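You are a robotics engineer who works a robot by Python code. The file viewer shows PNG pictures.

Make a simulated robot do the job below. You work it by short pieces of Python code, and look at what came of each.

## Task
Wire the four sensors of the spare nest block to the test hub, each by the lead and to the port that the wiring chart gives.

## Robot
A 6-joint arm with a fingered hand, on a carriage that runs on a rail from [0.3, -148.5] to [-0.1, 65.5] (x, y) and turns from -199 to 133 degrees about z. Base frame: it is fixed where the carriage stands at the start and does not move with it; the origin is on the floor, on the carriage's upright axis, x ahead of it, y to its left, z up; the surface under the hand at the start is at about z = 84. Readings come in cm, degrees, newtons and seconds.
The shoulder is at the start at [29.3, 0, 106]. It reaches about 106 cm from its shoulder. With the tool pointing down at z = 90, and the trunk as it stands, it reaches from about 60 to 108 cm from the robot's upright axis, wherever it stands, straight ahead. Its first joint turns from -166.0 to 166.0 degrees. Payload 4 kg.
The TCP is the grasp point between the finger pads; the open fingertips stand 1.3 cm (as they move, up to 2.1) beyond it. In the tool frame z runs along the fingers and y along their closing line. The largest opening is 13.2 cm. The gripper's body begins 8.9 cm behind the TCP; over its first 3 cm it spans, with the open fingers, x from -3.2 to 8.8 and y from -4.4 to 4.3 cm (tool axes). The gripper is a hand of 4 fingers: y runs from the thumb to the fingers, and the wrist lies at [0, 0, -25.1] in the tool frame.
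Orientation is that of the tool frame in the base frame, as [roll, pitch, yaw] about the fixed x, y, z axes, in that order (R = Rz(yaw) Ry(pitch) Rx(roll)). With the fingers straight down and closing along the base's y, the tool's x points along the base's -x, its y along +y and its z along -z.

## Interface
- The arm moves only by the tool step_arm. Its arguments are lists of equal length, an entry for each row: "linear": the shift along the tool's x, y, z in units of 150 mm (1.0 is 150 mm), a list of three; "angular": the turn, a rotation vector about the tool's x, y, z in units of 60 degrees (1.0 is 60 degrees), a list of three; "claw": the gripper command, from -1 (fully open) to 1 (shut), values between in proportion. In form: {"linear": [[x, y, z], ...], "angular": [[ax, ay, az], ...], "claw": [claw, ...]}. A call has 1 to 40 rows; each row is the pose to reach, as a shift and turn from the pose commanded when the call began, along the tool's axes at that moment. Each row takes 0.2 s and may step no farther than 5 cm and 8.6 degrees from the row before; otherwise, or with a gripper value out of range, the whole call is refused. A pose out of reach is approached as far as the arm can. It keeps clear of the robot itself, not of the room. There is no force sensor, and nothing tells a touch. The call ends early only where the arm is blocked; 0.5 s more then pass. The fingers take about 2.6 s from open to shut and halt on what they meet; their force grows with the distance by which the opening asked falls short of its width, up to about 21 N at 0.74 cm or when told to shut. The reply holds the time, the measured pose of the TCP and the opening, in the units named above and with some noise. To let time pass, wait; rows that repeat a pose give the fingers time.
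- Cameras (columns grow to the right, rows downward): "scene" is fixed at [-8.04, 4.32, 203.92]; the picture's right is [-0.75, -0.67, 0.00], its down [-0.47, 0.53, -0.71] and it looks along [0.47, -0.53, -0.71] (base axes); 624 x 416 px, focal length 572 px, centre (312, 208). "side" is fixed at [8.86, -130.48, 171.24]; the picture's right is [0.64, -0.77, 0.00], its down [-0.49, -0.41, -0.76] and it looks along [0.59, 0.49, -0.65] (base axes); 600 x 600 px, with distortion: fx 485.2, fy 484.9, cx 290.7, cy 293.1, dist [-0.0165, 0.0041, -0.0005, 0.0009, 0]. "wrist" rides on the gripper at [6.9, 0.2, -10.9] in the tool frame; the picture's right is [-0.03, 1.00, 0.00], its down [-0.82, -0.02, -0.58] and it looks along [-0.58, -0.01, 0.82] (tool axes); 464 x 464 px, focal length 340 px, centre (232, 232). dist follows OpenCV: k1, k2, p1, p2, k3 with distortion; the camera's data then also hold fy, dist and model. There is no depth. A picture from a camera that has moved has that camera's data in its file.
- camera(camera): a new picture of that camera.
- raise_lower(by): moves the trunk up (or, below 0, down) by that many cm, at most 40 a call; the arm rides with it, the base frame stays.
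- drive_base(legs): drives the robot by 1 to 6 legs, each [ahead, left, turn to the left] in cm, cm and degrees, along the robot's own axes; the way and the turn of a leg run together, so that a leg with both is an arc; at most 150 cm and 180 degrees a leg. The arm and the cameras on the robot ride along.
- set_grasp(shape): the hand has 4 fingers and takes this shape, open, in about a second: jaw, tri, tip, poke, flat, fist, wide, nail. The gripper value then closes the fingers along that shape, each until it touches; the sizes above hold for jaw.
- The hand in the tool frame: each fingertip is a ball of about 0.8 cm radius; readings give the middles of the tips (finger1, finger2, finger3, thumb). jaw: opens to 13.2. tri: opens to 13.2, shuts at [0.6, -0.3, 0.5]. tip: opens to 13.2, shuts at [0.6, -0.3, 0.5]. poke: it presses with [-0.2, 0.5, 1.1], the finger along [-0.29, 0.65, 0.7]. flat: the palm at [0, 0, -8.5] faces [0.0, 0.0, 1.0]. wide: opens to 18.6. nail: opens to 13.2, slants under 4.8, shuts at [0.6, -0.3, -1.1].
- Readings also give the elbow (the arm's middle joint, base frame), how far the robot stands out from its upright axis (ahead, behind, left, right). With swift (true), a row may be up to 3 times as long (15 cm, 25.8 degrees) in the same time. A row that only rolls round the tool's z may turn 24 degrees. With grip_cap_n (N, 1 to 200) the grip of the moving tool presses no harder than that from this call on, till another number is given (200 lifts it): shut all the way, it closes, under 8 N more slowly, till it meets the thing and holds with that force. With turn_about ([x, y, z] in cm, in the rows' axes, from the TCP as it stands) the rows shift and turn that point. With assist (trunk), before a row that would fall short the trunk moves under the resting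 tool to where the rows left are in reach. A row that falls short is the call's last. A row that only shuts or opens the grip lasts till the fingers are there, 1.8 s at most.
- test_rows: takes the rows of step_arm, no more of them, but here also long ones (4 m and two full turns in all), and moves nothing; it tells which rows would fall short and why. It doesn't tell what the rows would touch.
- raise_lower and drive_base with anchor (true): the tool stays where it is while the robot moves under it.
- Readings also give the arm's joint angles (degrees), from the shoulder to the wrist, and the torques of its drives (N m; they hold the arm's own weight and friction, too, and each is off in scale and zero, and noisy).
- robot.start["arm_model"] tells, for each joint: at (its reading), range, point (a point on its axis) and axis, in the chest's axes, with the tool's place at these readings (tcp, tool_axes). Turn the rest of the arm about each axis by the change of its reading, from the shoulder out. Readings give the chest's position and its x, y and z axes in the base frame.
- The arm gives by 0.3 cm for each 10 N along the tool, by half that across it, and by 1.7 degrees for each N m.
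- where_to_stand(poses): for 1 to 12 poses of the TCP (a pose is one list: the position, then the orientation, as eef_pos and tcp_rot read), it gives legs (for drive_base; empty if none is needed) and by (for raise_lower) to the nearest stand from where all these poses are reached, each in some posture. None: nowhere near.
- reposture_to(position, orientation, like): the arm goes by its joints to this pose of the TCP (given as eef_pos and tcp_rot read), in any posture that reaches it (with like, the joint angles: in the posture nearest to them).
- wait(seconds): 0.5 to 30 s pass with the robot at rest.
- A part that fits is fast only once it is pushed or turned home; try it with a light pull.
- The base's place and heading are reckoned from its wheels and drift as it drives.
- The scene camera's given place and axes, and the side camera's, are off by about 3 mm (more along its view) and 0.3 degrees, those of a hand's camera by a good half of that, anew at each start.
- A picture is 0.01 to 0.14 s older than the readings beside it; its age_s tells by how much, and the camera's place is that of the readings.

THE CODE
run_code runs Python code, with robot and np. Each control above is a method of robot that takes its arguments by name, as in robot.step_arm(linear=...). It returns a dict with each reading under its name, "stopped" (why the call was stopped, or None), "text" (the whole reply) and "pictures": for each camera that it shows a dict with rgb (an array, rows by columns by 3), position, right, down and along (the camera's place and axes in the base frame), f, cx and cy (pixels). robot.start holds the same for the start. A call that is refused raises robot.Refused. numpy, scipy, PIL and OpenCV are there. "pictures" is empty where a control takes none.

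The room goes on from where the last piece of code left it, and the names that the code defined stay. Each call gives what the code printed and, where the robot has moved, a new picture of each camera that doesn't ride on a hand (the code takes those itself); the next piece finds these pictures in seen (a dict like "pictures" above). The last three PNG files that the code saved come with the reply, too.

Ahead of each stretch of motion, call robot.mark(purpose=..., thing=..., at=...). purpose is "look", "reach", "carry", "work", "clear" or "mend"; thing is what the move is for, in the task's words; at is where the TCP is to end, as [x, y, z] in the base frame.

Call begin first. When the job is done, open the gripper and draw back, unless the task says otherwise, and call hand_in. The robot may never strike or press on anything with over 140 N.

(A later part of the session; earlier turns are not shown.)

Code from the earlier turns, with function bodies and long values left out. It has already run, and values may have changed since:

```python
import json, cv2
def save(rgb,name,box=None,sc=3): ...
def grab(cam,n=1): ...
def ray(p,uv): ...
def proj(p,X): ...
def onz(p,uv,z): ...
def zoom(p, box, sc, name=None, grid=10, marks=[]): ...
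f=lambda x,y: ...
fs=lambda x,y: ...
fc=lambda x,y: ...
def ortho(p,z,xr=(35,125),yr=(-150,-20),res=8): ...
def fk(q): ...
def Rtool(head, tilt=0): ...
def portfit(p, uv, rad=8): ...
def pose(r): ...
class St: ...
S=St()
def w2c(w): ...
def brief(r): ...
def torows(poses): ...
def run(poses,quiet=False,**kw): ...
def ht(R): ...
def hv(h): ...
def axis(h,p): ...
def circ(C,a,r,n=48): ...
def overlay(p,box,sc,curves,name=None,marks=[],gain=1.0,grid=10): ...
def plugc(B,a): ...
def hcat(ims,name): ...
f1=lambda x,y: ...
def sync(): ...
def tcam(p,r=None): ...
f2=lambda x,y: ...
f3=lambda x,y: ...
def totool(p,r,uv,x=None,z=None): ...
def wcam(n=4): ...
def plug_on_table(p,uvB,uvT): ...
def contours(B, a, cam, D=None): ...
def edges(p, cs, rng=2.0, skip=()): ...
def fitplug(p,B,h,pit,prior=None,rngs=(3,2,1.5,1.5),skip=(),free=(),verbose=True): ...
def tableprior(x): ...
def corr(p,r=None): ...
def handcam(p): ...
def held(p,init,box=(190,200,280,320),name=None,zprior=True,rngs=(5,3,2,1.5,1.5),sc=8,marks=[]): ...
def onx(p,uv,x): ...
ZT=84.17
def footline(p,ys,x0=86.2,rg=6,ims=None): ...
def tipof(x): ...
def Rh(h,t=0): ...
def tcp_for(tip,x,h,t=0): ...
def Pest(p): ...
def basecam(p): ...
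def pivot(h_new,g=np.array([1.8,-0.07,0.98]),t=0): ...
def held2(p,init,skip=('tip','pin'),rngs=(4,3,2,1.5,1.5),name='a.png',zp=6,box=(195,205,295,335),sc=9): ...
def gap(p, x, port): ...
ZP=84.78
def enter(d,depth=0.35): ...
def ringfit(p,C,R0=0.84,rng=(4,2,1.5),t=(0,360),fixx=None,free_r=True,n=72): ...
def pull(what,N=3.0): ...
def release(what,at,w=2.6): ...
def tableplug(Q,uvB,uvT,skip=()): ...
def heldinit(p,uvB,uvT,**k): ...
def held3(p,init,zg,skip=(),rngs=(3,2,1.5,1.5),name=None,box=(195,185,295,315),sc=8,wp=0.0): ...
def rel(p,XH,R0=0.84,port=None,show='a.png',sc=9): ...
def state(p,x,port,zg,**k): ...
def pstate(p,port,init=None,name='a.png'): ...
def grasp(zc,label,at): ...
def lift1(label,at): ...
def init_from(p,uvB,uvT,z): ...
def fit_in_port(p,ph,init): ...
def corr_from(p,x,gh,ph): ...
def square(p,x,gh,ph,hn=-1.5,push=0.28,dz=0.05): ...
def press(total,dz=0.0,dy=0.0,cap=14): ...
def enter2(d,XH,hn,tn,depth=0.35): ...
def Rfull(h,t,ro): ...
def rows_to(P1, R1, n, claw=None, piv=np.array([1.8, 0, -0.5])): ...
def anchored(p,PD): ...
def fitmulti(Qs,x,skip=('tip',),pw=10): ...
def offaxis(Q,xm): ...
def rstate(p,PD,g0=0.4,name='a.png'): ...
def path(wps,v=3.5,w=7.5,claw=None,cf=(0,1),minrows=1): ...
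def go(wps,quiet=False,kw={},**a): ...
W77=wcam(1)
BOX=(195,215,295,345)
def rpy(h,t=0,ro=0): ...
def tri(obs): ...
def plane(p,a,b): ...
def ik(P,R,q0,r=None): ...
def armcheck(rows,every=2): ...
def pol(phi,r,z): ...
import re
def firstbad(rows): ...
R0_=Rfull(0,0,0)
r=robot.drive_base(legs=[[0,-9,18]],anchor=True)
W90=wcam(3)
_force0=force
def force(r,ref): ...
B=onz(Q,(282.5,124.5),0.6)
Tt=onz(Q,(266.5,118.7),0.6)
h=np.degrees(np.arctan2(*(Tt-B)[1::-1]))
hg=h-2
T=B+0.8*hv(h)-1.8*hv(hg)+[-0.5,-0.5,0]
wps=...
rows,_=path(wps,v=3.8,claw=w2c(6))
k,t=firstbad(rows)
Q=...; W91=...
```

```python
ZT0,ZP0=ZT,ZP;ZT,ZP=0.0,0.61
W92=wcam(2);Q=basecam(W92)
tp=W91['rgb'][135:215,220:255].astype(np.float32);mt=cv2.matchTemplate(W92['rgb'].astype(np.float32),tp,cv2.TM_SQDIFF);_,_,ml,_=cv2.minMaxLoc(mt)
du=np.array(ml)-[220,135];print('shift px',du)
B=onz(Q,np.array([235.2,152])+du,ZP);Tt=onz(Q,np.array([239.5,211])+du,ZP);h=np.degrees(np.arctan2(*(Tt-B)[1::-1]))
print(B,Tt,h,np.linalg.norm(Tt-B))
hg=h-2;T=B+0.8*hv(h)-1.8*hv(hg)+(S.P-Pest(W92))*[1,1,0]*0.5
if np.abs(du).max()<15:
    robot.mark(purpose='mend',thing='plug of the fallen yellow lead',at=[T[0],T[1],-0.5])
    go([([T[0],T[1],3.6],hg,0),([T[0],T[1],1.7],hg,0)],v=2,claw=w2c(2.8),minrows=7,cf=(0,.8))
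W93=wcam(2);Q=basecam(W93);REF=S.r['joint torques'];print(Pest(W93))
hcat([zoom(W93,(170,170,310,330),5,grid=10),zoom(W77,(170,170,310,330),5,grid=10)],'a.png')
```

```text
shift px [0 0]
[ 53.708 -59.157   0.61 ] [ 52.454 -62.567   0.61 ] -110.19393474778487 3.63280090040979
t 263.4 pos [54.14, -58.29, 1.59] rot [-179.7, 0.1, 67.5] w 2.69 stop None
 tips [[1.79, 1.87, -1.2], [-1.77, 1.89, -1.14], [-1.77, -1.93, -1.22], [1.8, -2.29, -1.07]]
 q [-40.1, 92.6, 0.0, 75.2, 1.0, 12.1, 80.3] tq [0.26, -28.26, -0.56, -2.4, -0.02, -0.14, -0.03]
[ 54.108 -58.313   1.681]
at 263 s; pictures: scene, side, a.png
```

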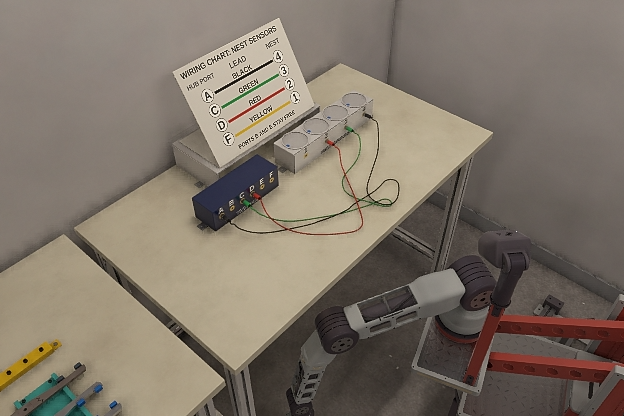

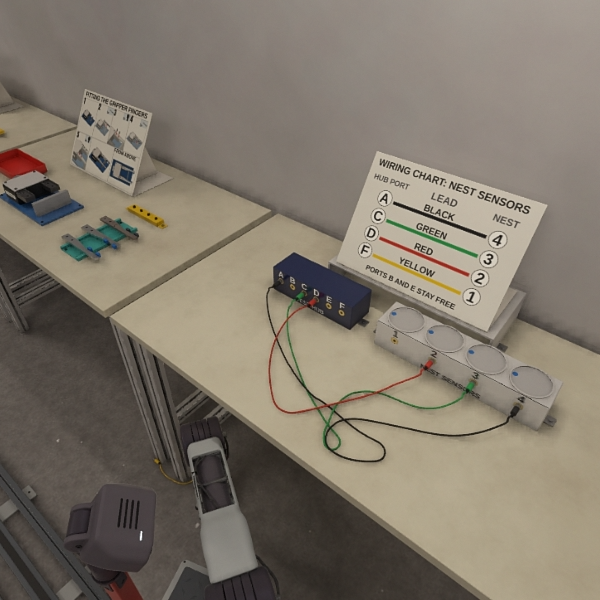

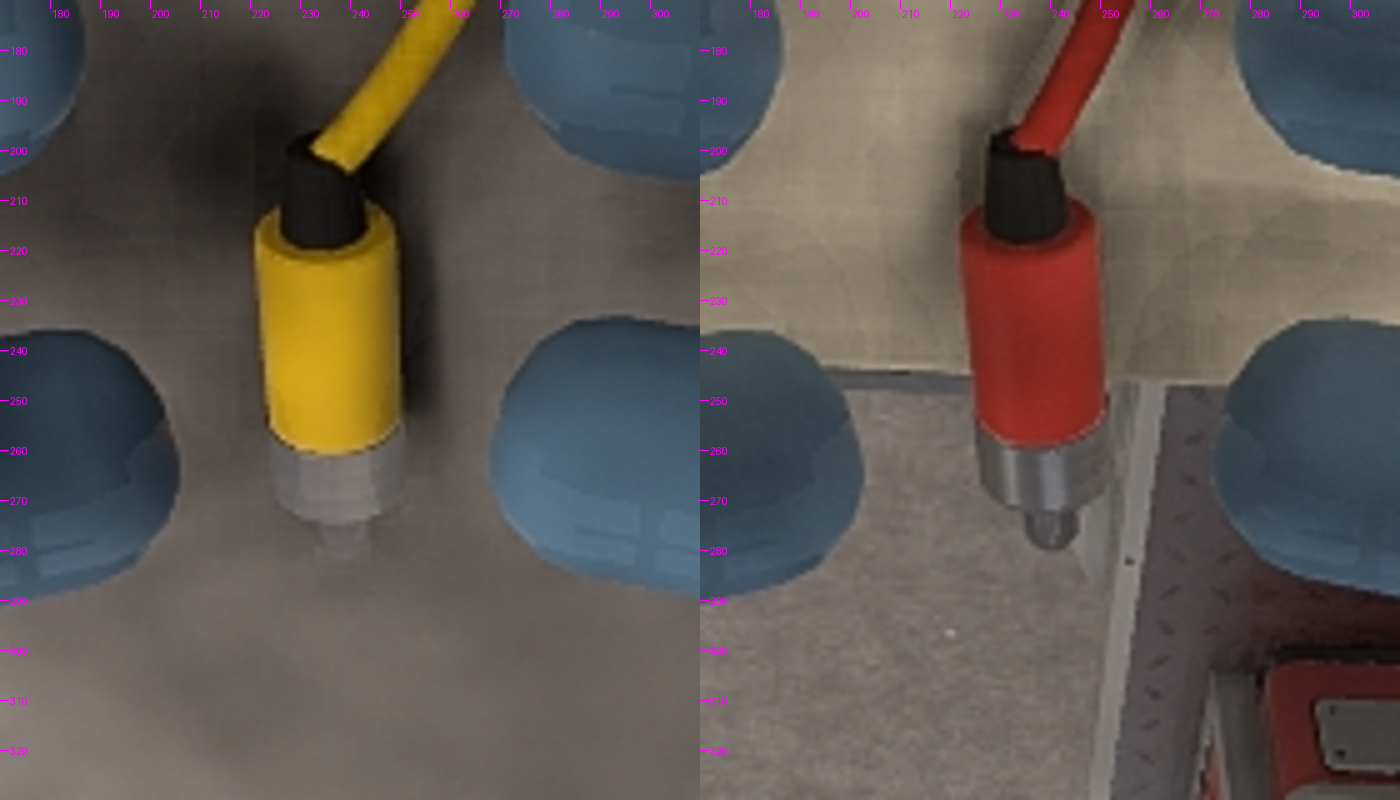

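```python
Wg,zg=grasp(-0.55,'',None);print(zg)
robot.mark(purpose='mend',thing='fallen yellow lead, back up to the table',at=[40,-62,25]);p=S.P.copy()
run([(p+[0,0,.2],S.R,1.0),(p+[0,0,.8],S.R,1.0),(p+[0,0,1.6],S.R,1.0)])
W94=wcam(2)
hcat([zoom(Wg,BOX,6),zoom(W94,BOX,6)],'a.png')
zoom(W94,(0,0,464,464),2,'b.png',grid=50)
```

```text
down [54.19, -58.29, -0.36] [ 1.395  1.055 -7.758] [[1.83, 2.2, -1.12], [-1.86, 2.29, -1.12], [-1.77, -2.25, -1.19], [1.77, -2.16, -1.05]]
t 265.6 pos [54.18, -58.09, -0.25] rot [-179.7, 0.0, 67.5] w 1.17 stop None
 tips [[1.79, 1.31, -1.15], [-1.8, 1.26, -1.14], [-1.8, -1.39, -0.97], [1.81, -1.34, -1.07]]
 q [-40.1, 95.5, 0.0, 71.6, 1.0, 12.8, 80.3] tq [0.47, -24.29, -0.32, -2.21, 0.0, -0.16, 0.01]
[ 0.046 -0.22  -6.503] [ 54.197 -58.174  -0.27 ]
0.8795319100734901
t 266.8 pos [54.22, -58.31, 1.1] rot [-179.7, 0.0, 67.5] w 0.08 stop None
 tips [[1.8, 0.71, -0.97], [-1.75, 1.18, -1.06], [-1.79, -1.29, -1.09], [1.91, -0.68, -0.99]]
 q [-40.0, 93.5, 0.0, 74.2, 1.0, 12.2, 80.2] tq [0.62, -27.56, -0.51, -2.9, -0.05, 0.04, 0.02]
at 267 s; pictures: scene, side, a.png, b.png
```

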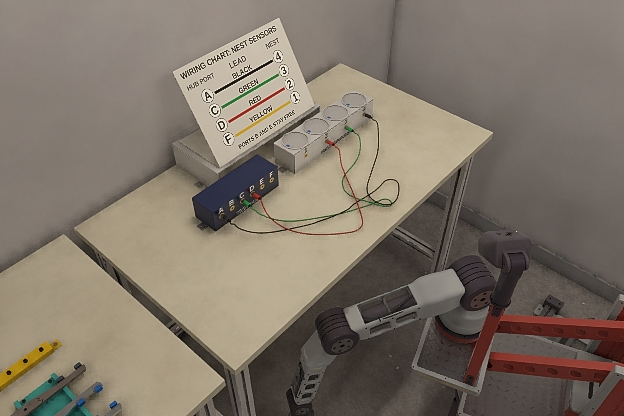

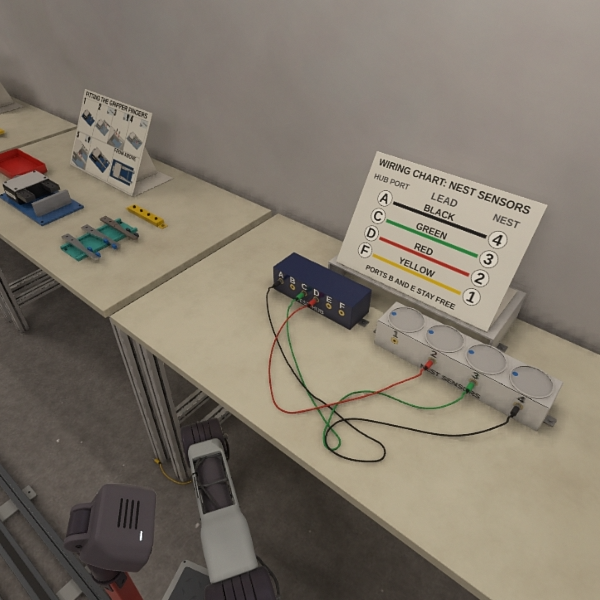

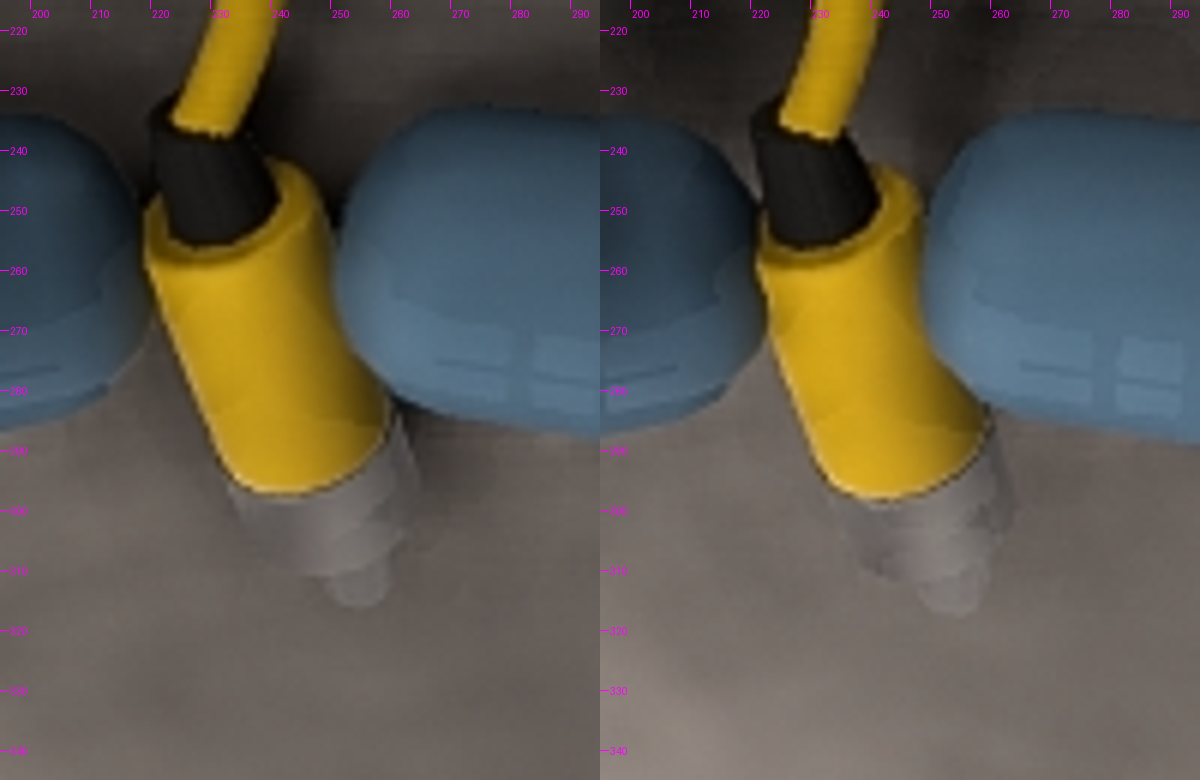

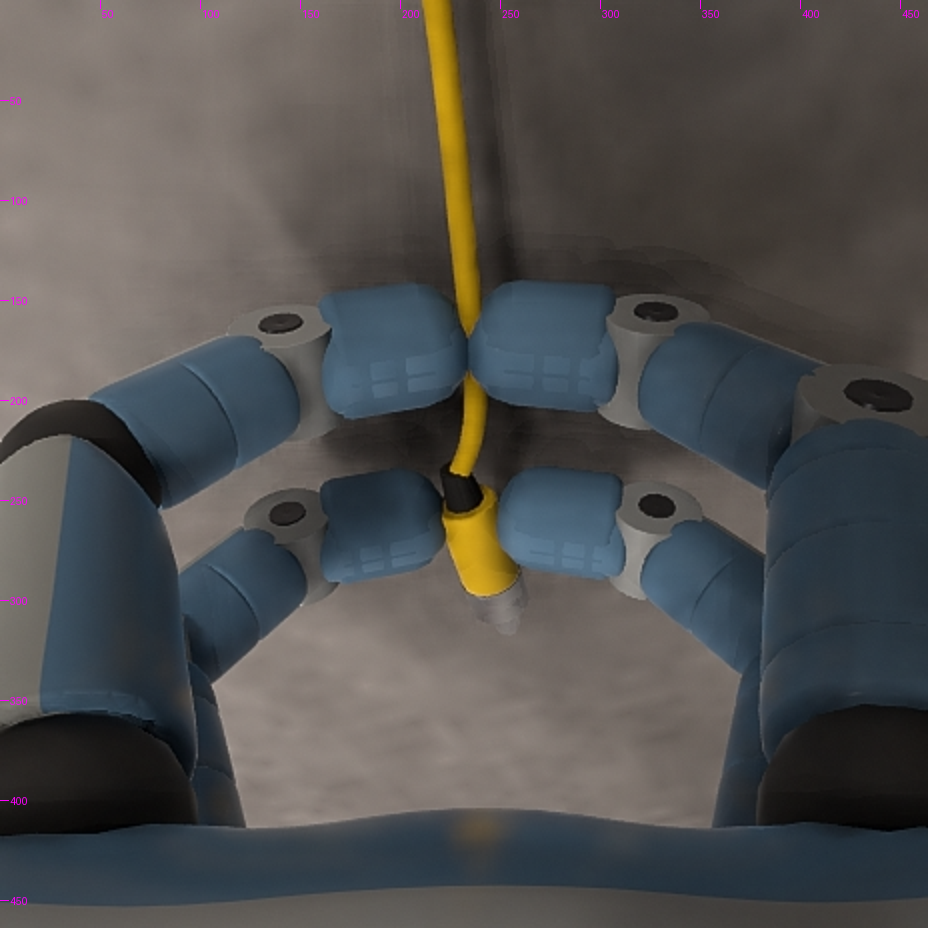

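```python
ZT,ZP=ZT0,ZP0
XHa,im=held3(W94,init_from(W94,(234,250),(253.5,312),0.92),0.92,box=BOX,sc=7,name='a.png');print(XHa)
wps=[([52,-58,4.5],-112,0),(pol(69,52.5,9),-112,0),(pol(75,52.5,16),-112,0),(pol(76,52.5,30),-112,0),(pol(75,51,46),-112,0)]
rows,_=path(wps,v=3.2);armcheck(rows,3);k,t=firstbad(rows);print(t)
if k is None:
    robot.mark(purpose='mend',thing='fallen yellow lead, back up to the table',at=pol(75,51,86))
    r=go(wps,v=3.2)
    W95=wcam(1);Sd=grab('side',2)
    zoom(W95,(0,0,464,464),2,'b.png',grid=50);zoom(Sd,(40,320,280,560),4,'c.png',grid=20)
```

```text
fit n 104 rms 0.6 [ 1.377 -0.172  0.905 14.275  2.033]
 tip [4.815 0.702 1.031] grip [ 1.8   -0.065  0.92 ] tip px [254.321 313.373]
[ 1.377 -0.172  0.905 14.275  2.033]
0 [ 53.4 -58.1   2.4] q [-41.  91.   0.  77.   0.  12.  82.] elbow [ 47.6 -68.   63.6] xmax 57.2 err 0.0
3 [ 46.6 -56.1   7.8] q [-48.  84.   0.  87.   0.   9.  89.] elbow [ 42.7 -65.2  69.4] xmax 51.9 err 0.0
6 [ 40.3 -53.9  14.1] q [-56.  75.   0.  95.   0.  10.  96.] elbow [ 37.5 -64.   75.6] xmax 46.1 err 0.0
9 [ 39.  -53.5  23.1] q [-57.  64.   0. 103.   0.  14.  98.] elbow [ 35.9 -65.9  83.9] xmax 44.4 err 0.0
12 [ 38.8 -53.5  32.3] q [-57.  52.   0. 108.  -0.  20.  98.] elbow [ 34.8 -69.5  91.5] xmax 43.3 err 0.0
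15 [ 39.  -54.4  41.5] q [-57.  41.   0. 112.  -0.  27.  98.] elbow [ 33.8 -74.6  98.1] xmax 42.3 err 0.0
17 [ 39.3 -55.2  46. ] q [-56.  35.   0. 113.  -0.  32.  97.] elbow [ 33.3 -77.6 101. ] xmax 41.9 err 0.0
every row is in reach
t 270.9 pos [39.4, -55.21, 46.17] rot [-179.7, -0.1, 68.0] w 0.07 stop None
 tips [[1.8, 0.71, -0.97], [-1.75, 1.18, -1.06], [-1.81, -1.2, -1.1], [1.91, -0.68, -0.99]]
 q [-56.2, 35.1, 0.0, 112.9, 0.3, 31.8, 96.5] tq [0.34, -21.7, -0.38, -5.6, -0.03, 0.01, 0.05]
at 271 s; pictures: scene, side, a.png, b.png, c.png
```

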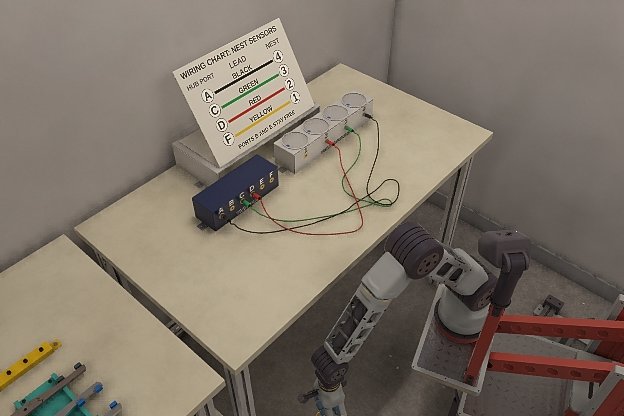

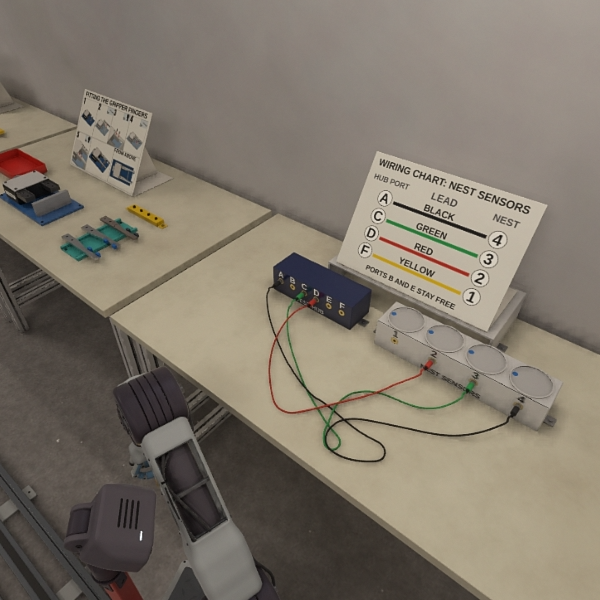

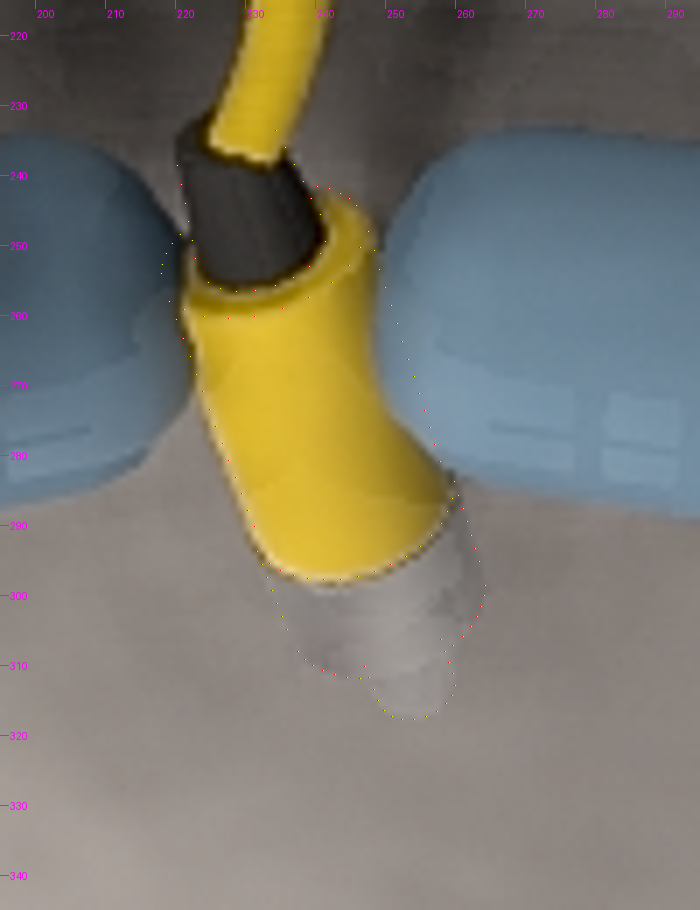

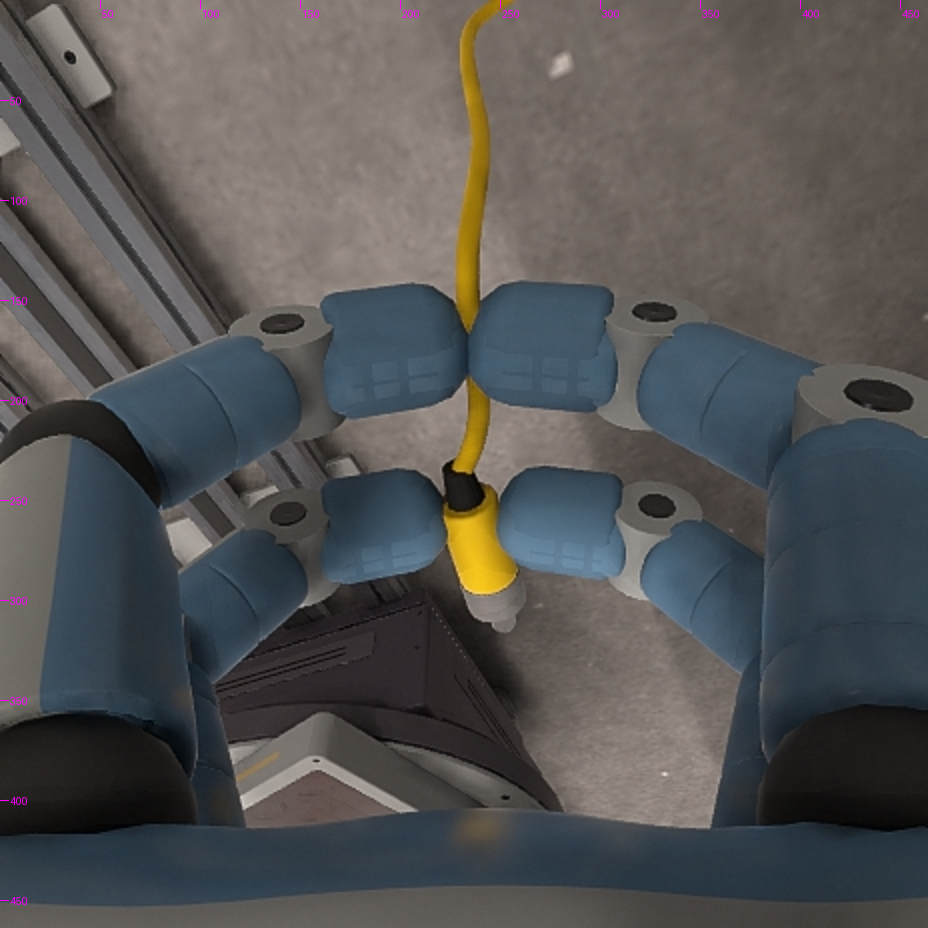

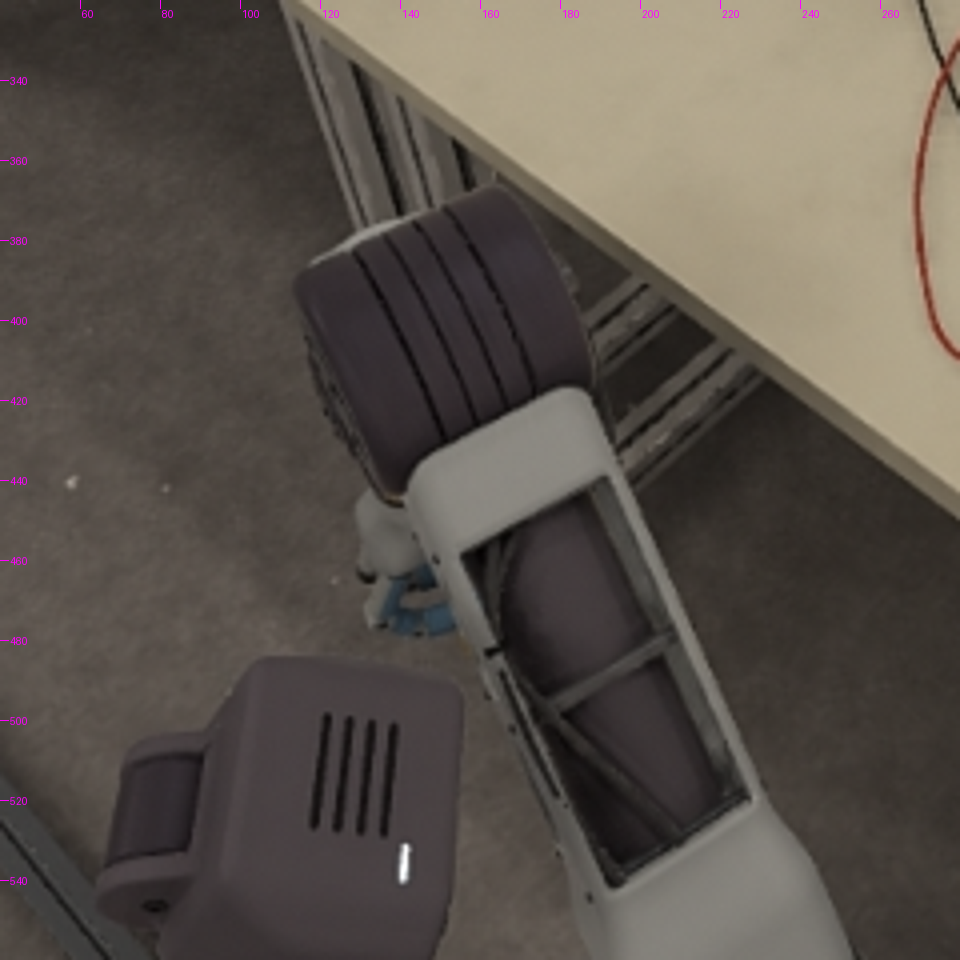

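```python
r=robot.raise_lower(by=40);print(r['text']);S.r=r
S.P,S.R=pose(r);h_,t_=ht(S.R);print(h_,t_);S.h=h_;S.t=t_
C=np.array(S.r['chest position'])
W96=wcam(1);Sc=grab('scene',1);Sd=grab('side',1)
zoom(W96,(0,0,464,464),2,'a.png',grid=50);zoom(Sc,(200,200,420,416),4,'b.png',grid=20);zoom(Sd,(40,280,280,560),3.5,'c.png',grid=20)
```

```text
time: 280.4
eef_pos: [39.4, -55.21, 85.94]
tcp_rot: [-179.7, 0.0, 68.0]
width: 0.07
shape: nail
fingertips: [[1.8, 0.71, -0.97], [-1.75, 1.18, -1.06], [-1.81, -1.2, -1.1], [1.91, -0.68, -0.99]]
joint angles: [-57.2, 34.6, 0.0, 114.0, 0.3, 31.3, 97.5]
joint torques: [-0.3, -22.24, -0.52, -5.2, -0.07, -0.06, 0.06]
elbow: [33.68, -77.71, 141.25]
trunk travel left (down, up): [-40.1, 22.7]
robot x, y, heading: [0.48, -113.35, 18.5]
stands out: [76.5, 31.0, 195.4, 59.4]
chest position: [27.22, -104.06, 108.45]
chest axes: [[0.9475, 0.3199, 0.0], [-0.3199, 0.9475, 0.0], [0.0, 0.0, 1.0]]
-111.99999999999999 -2.1583061068330052e-17
at 281 s; pictures: scene, side, a.png, b.png, c.png
```

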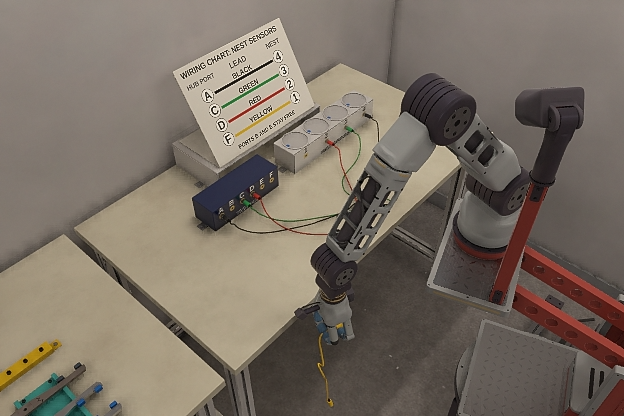

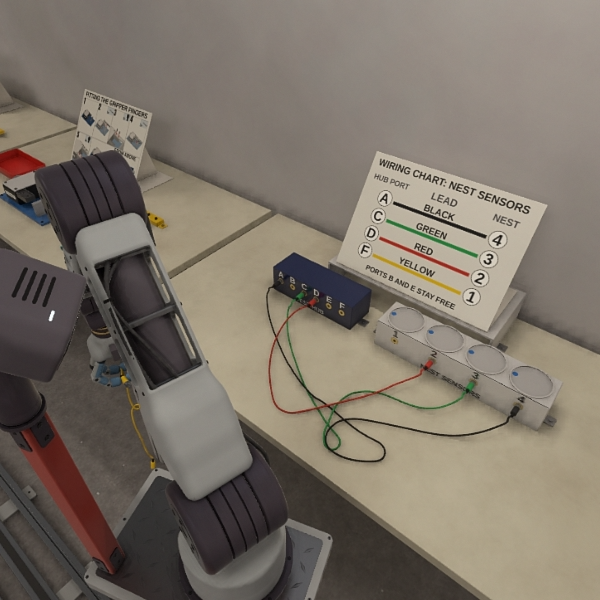

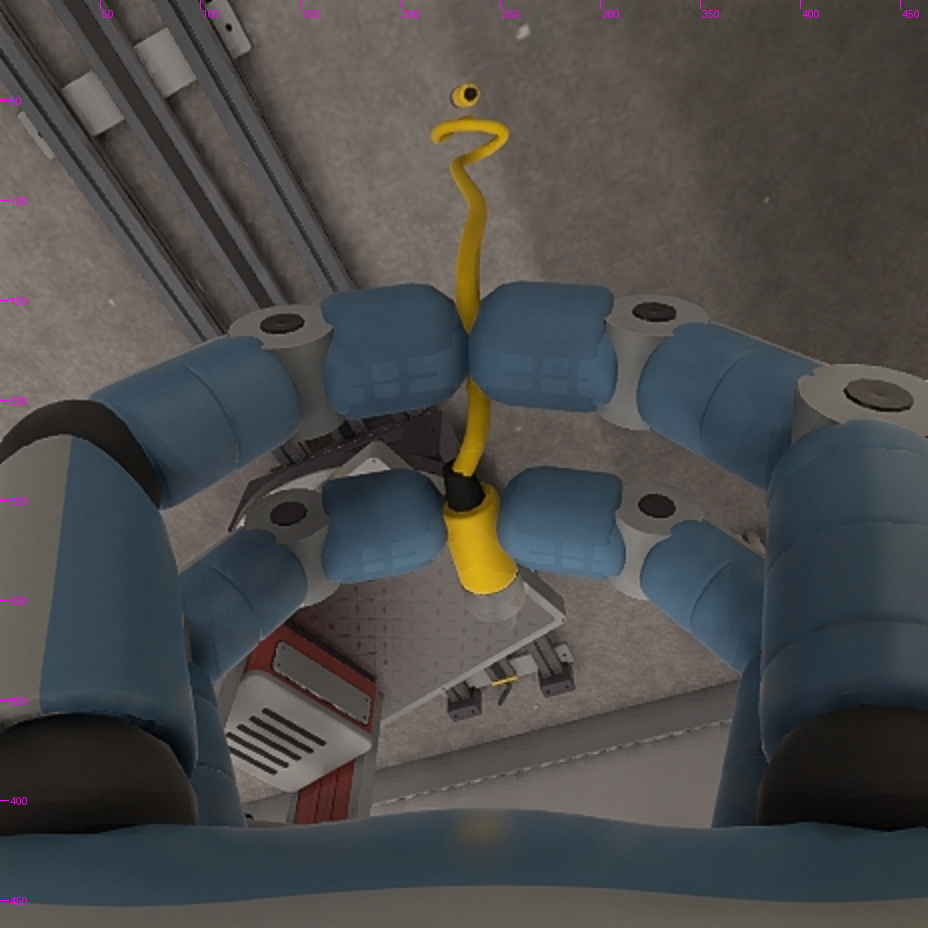

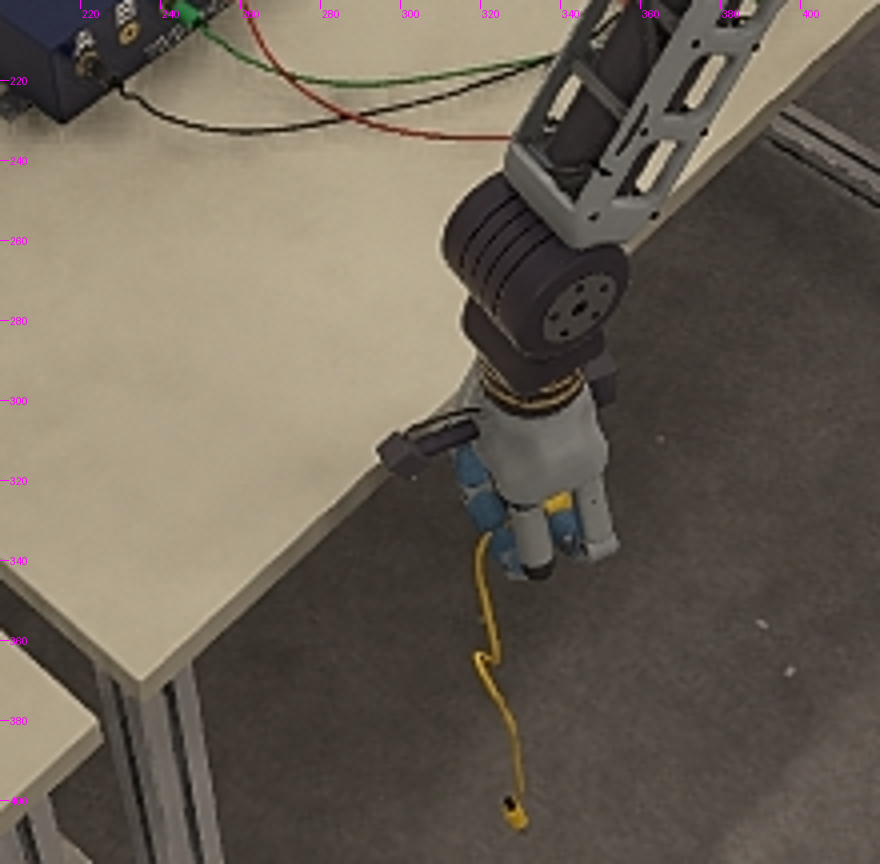

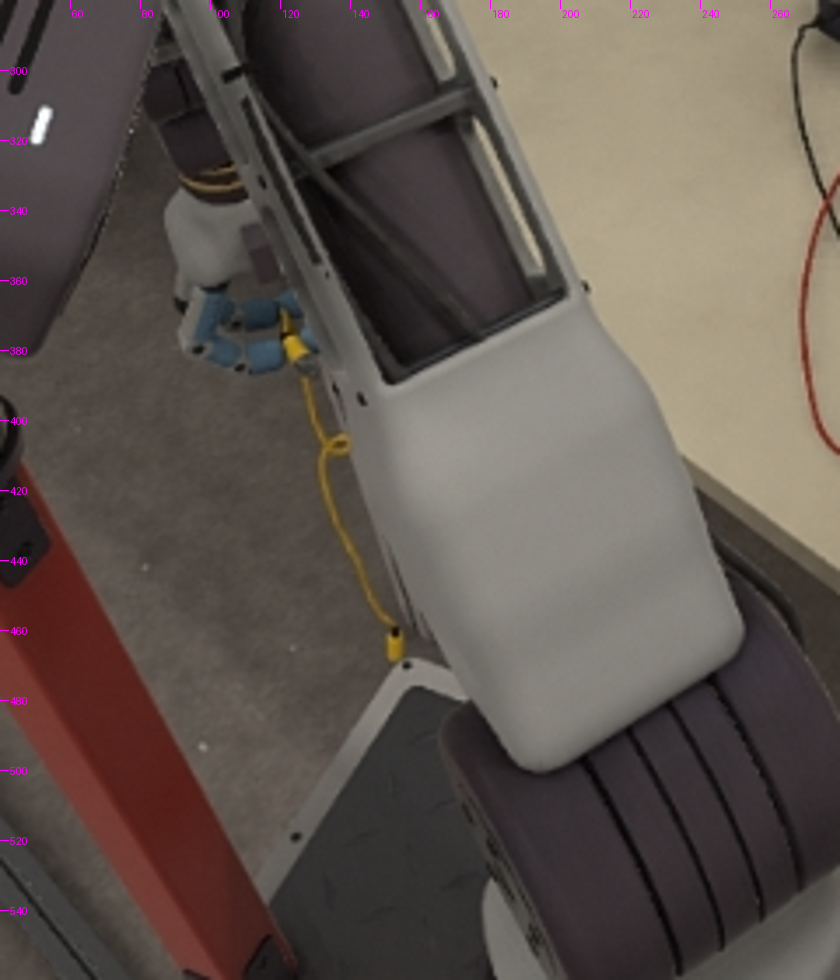

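```python
X,e=tri([(Sc,(328.5,403.5)),(Sd,(152.7,464)),(basecam(W96),(233,48))]);print(X,e,'rel',X-S.P)
drop=S.P[2]-X[2]+2.8;print('drop',drop)
zt=84.17+drop+3.5
wps=[(pol(75,50,100),-112,0),(pol(72,50,zt-6),-112,0),(pol(67,53,zt),-113,0),([60,-55,zt],-115,0),([67,-55,zt-1.5],-112,0)]
rows,_=path(wps,v=3.2);armcheck(rows,2);k,t=firstbad(rows);print(t)
```

```text
[ 39.254 -54.946  48.542] [array([-2.1,  0.8]), array([-0.3, -0. ]), array([-0.2,  6. ])] rel [ -0.146   0.264 -37.398]
drop 40.19832981754025
0 [ 39.5 -55.3  87.5] q [-57.  33.   0. 114.   0.  33.  98.] elbow [ 33.6 -78.5 141.9] xmax 42.1 err 0.0
2 [ 39.8 -55.5  93.9] q [-57.  26.   0. 113.  -0.  41.  98.] elbow [ 32.8 -82.4 144.7] xmax 41.3 err 0.0
4 [ 40.2 -55.8 100.3] q [-56.  21.   0. 110.  -0.  50.  97.] elbow [ 32.1 -86.  146.7] xmax 40.7 err 0.0
6 [ 40.6 -56.  106.6] q [-56.  16.   0. 105.  -0.  58.  96.] elbow [ 31.4 -88.9 148. ] xmax 40.1 err 0.0
8 [ 41.2 -56.3 113. ] q [-55.  13.   0.  99.  -0.  67.  96.] elbow [ 31.  -91.1 148.8] xmax 39.7 err 0.0
10 [ 42.1 -56.5 119.3] q [-54.  11.   0.  92.  -0.  77.  95.] elbow [ 30.9 -92.3 149.2] xmax 39.7 err 0.0
12 [ 44.3 -56.1 125.2] q [-52.  13.   0.  81.  -0.  86.  93.] elbow [ 31.6 -91.6 149. ] xmax 40.6 err 0.0
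14 [ 49.6 -55.2 127.9] q [-47.  17.   0.  71.  -0.  92.  89.] elbow [ 34.  -89.2 147.8] xmax 43.3 err 0.0
16 [ 56.  -55.  127.9] q [-41.  22.   0.  64.  -0.  94.  84.] elbow [ 37.2 -87.1 146.2] xmax 46.8 err 0.0
18 [ 62.4 -55.  127.6] q [-36.  28.   0.  54.  -0.  97.  79.] elbow [ 41.  -84.9 143.9] xmax 50.7 err 0.0
20 [ 67.  -55.  126.4] q [-32.  33.   0.  48.  -0.  99.  73.] elbow [ 44.  -83.4 141.7] xmax 53.9 err 0.0
every row is in reach
at 282 s; pictures: scene, side
```

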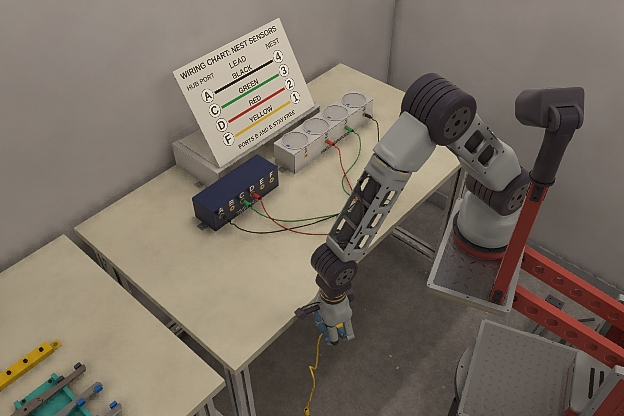

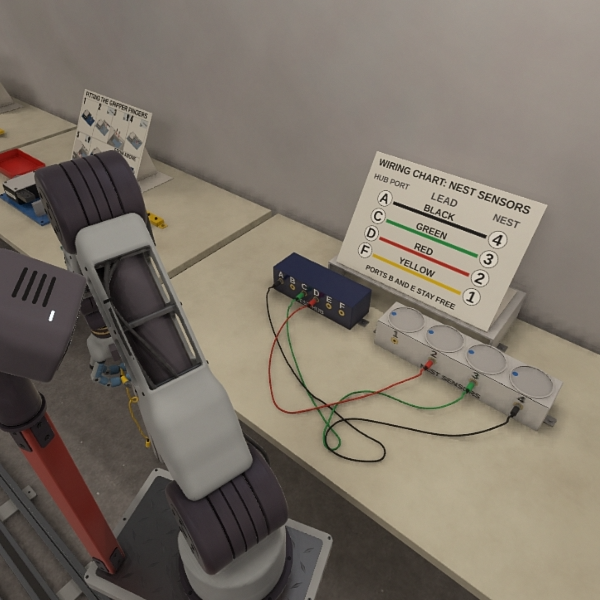

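```python
XW=85.92;port=np.array([XW,-82.32,88.68]);ZG=0.92
XH=XHa;he=-10.5
T=tcp_for(port-[2.5,0,0],XH,he);print(T)
wps1=[(pol(75,50,100),-112,0),(pol(73,50,121),-112,0),(pol(68,53,128),-113,0),([59,-55,128],-115,0),([68.5,-54,126],-115,0),([70,-55,120],-112,0)]
wps2=[([70.5,-63,109],-95,0),([70,-73,99],-65,0),([72,-80.5,91.5],-30,0),(T-[2,0,-0.4],he,0),(T,he,0)]
rows,_=path(wps1+wps2,v=3.0);k,t=firstbad(rows[:40]);print(len(rows),t)
if k is None:
    robot.mark(purpose='carry',thing='yellow lead, held plug to hub port F',at=list(T))
    go(wps1+wps2,v=3.0)
    REF=S.r['joint torques']
    W97=wcam(2);Sc=grab('scene',1)
    zoom(W97,(0,0,464,464),2,'a.png',grid=50);ortho(Sc,84.6,xr=(45,100),yr=(-110,-30),res=12).save('b.png')
```

```text
[ 78.558 -82.133  87.649]
43 every row is in reach
t 292.0 pos [78.63, -82.26, 87.9] rot [179.8, 0.2, 169.3] w 0.1 stop None
 tips [[1.8, 0.71, -0.97], [-1.75, 1.18, -1.06], [-1.81, -1.2, -1.1], [1.91, -0.68, -0.99]]
 q [-4.4, 37.5, 0.0, 103.4, -0.2, 38.7, -56.2] tq [0.39, -24.19, -0.37, -5.97, -0.07, -0.14, 0.05]
at 292 s; pictures: scene, side, a.png, b.png
```

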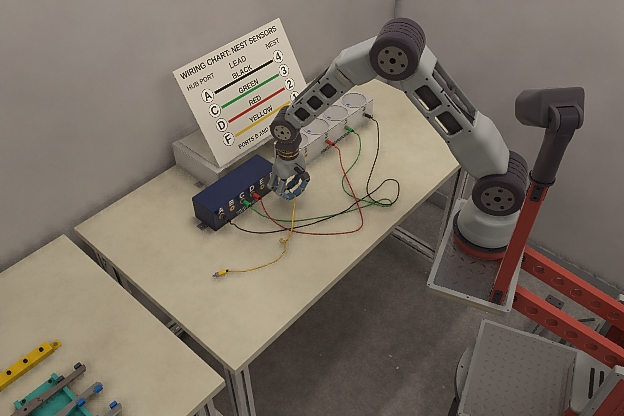

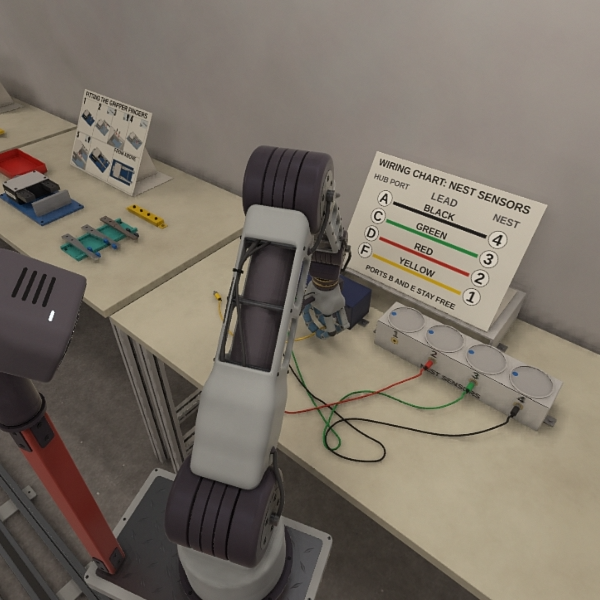

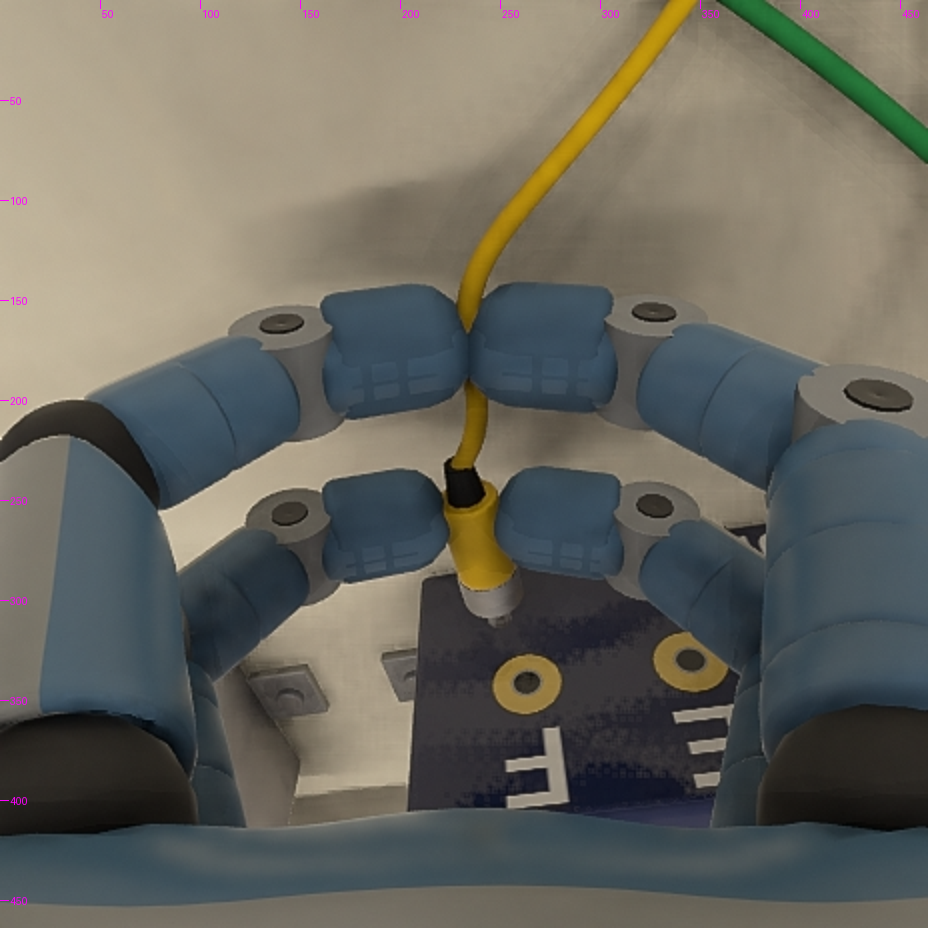

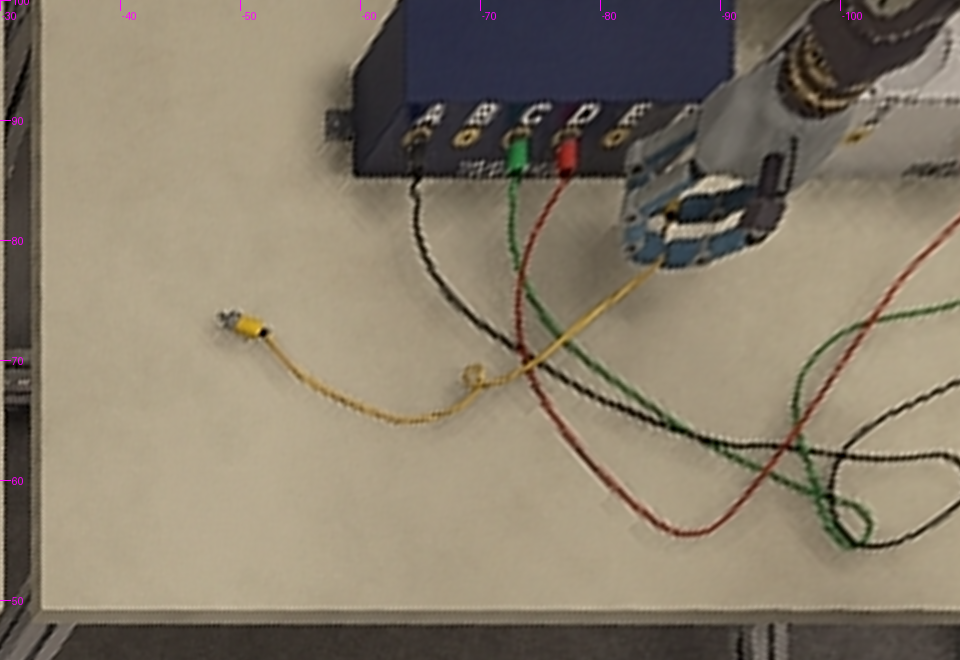

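```python
W98=wcam(4);Q=basecam(W98)
XH,im=held3(W98,init_from(W98,(235,248.5),(250,308),0.96),0.96,box=BOX,sc=8,name='a.png');print(XH)
pF=onx(Q,(263.2,341.8),85.92);pE=onx(Q,(345,330.5),85.92);print(pF,pE)
f1=ringfit(Q,pF,R0=0.84,free_r=False);print('F',f1[:3])
f2=ringfit(Q,pE,R0=0.84,free_r=False,t=(60,290),n=50);print('E',f2[:3])
print(ringfit(Q,pF,R0=0.84,fixx=85.92)[:3]);print(ringfit(Q,pE,R0=0.84,fixx=85.92,t=(60,290),n=50)[:3])
overlay(Q,(200,270,380,410),6,[f1[3],f2[3]],'b.png');print(Pest(W98),S.P)
```

```text
fit n 97 rms 0.57 [ 1.196 -0.136  0.963 10.655 -0.31 ]
 tip [4.685 0.52  0.944] grip [ 1.8   -0.023  0.96 ] tip px [250.091 309.914]
[ 1.196 -0.136  0.963 10.655 -0.31 ]
[ 85.92  -82.429  88.585] [ 85.92  -78.501  88.572]
F (array([ 85.806, -82.406,  88.655,   0.84 ]), 72, np.float64(0.06279396387630723))
E (array([ 85.782, -78.517,  88.67 ,   0.84 ]), 50, np.float64(0.0945574499986499))
(array([ 85.92 , -82.418,  88.57 ,   0.847]), 72, np.float64(0.06279396385648697))
(array([ 85.92 , -78.493,  88.568,   0.848]), 50, np.float64(0.09455744952611919))
[ 78.574 -82.245  87.857] [ 78.558 -82.133  87.649]
at 292 s; pictures: a.png, b.png
```

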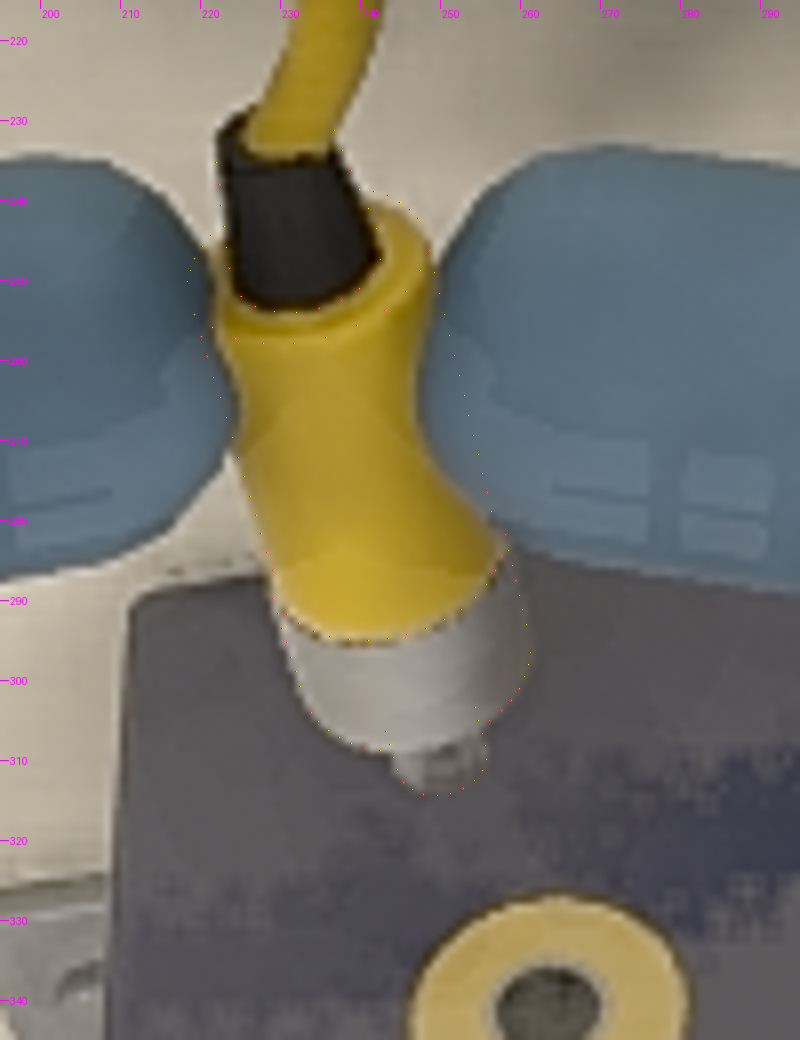

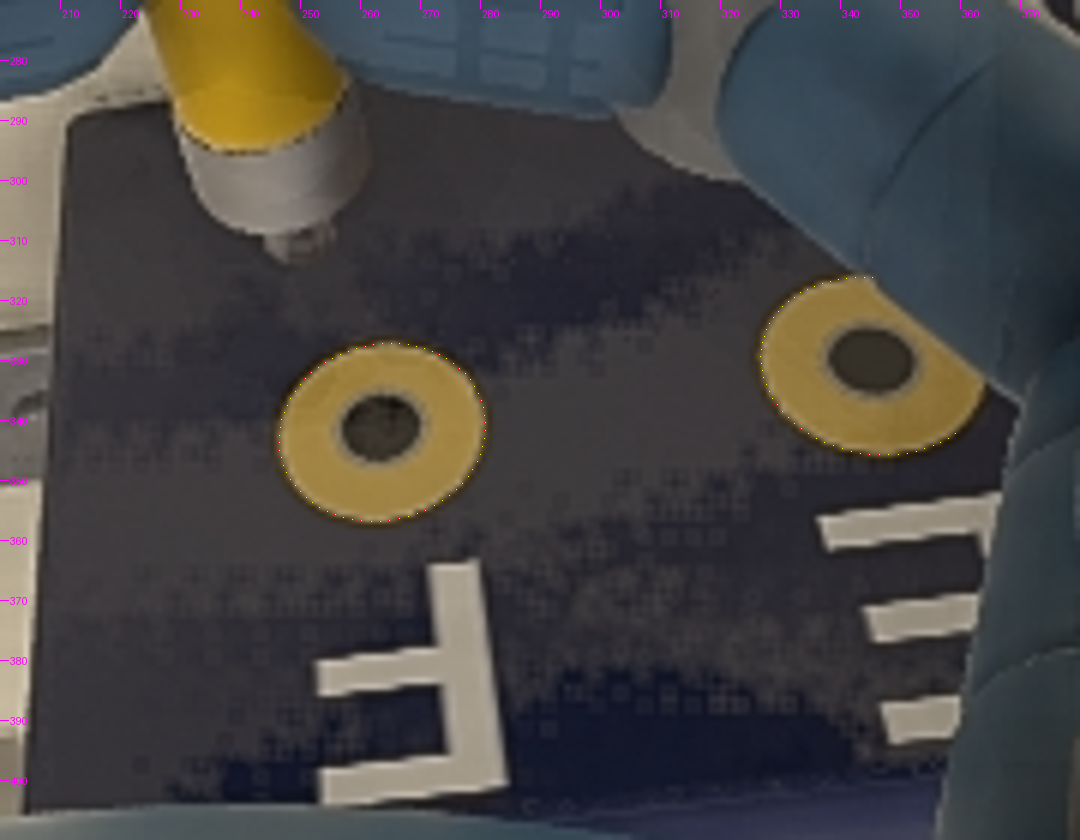

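```python
XW=85.8;ZG=0.96
d,port=rel(W98,XH,port=f1[0][:3],show='b.png')
robot.mark(purpose='work',thing='yellow plug into hub port F',at=list(S.P+d+[0.9,0,0]))
go([(S.P+d-[0.75,0,0],S.h,0)],v=0.7)
REF=S.r['joint torques']
W99=wcam(3);Q=basecam(W99)
XH,im=held3(W99,XH,ZG,box=BOX,sc=8);print(XH)
print(ringfit(Q,port,R0=0.84,free_r=False,t=(-10,190),n=50)[:3])
d,port=rel(W99,XH,port=port)
```

```text
port [ 85.8   -82.405  88.659   0.84 ] 72 0.06 tip [ 83.27  -82.603  88.819] port-tip [ 2.53   0.198 -0.16 ] Pest [ 78.574 -82.245  87.857] cmd [ 78.558 -82.133  87.649]
t 293.2 pos [80.28, -82.07, 87.67] rot [179.8, 0.2, 169.2] w 0.1 stop None
 tips [[1.8, 0.71, -0.97], [-1.75, 1.18, -1.06], [-1.81, -1.2, -1.1], [1.91, -0.68, -0.99]]
 q [-3.9, 39.3, 0.0, 100.2, -0.2, 40.2, -56.6] tq [0.19, -24.73, -0.31, -6.39, -0.06, -0.08, 0.04]
fit n 95 rms 0.58 [ 1.182 -0.134  0.97  10.356 -0.869]
 tip [4.674 0.504 0.916] grip [ 1.8   -0.021  0.961] tip px [249.695 309.275]
[ 1.182 -0.134  0.97  10.356 -0.869]
(array([ 85.952, -82.315,  88.613,   0.84 ]), 50, np.float64(0.06269623791287036))
port [ 85.8   -82.295  88.737   0.831] 72 0.18 tip [ 84.975 -82.411  88.593] port-tip [0.825 0.116 0.144] Pest [ 80.293 -82.031  87.657] cmd [ 80.338 -81.935  87.489]
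at 293 s; pictures: scene, side, b.png, a.png
```

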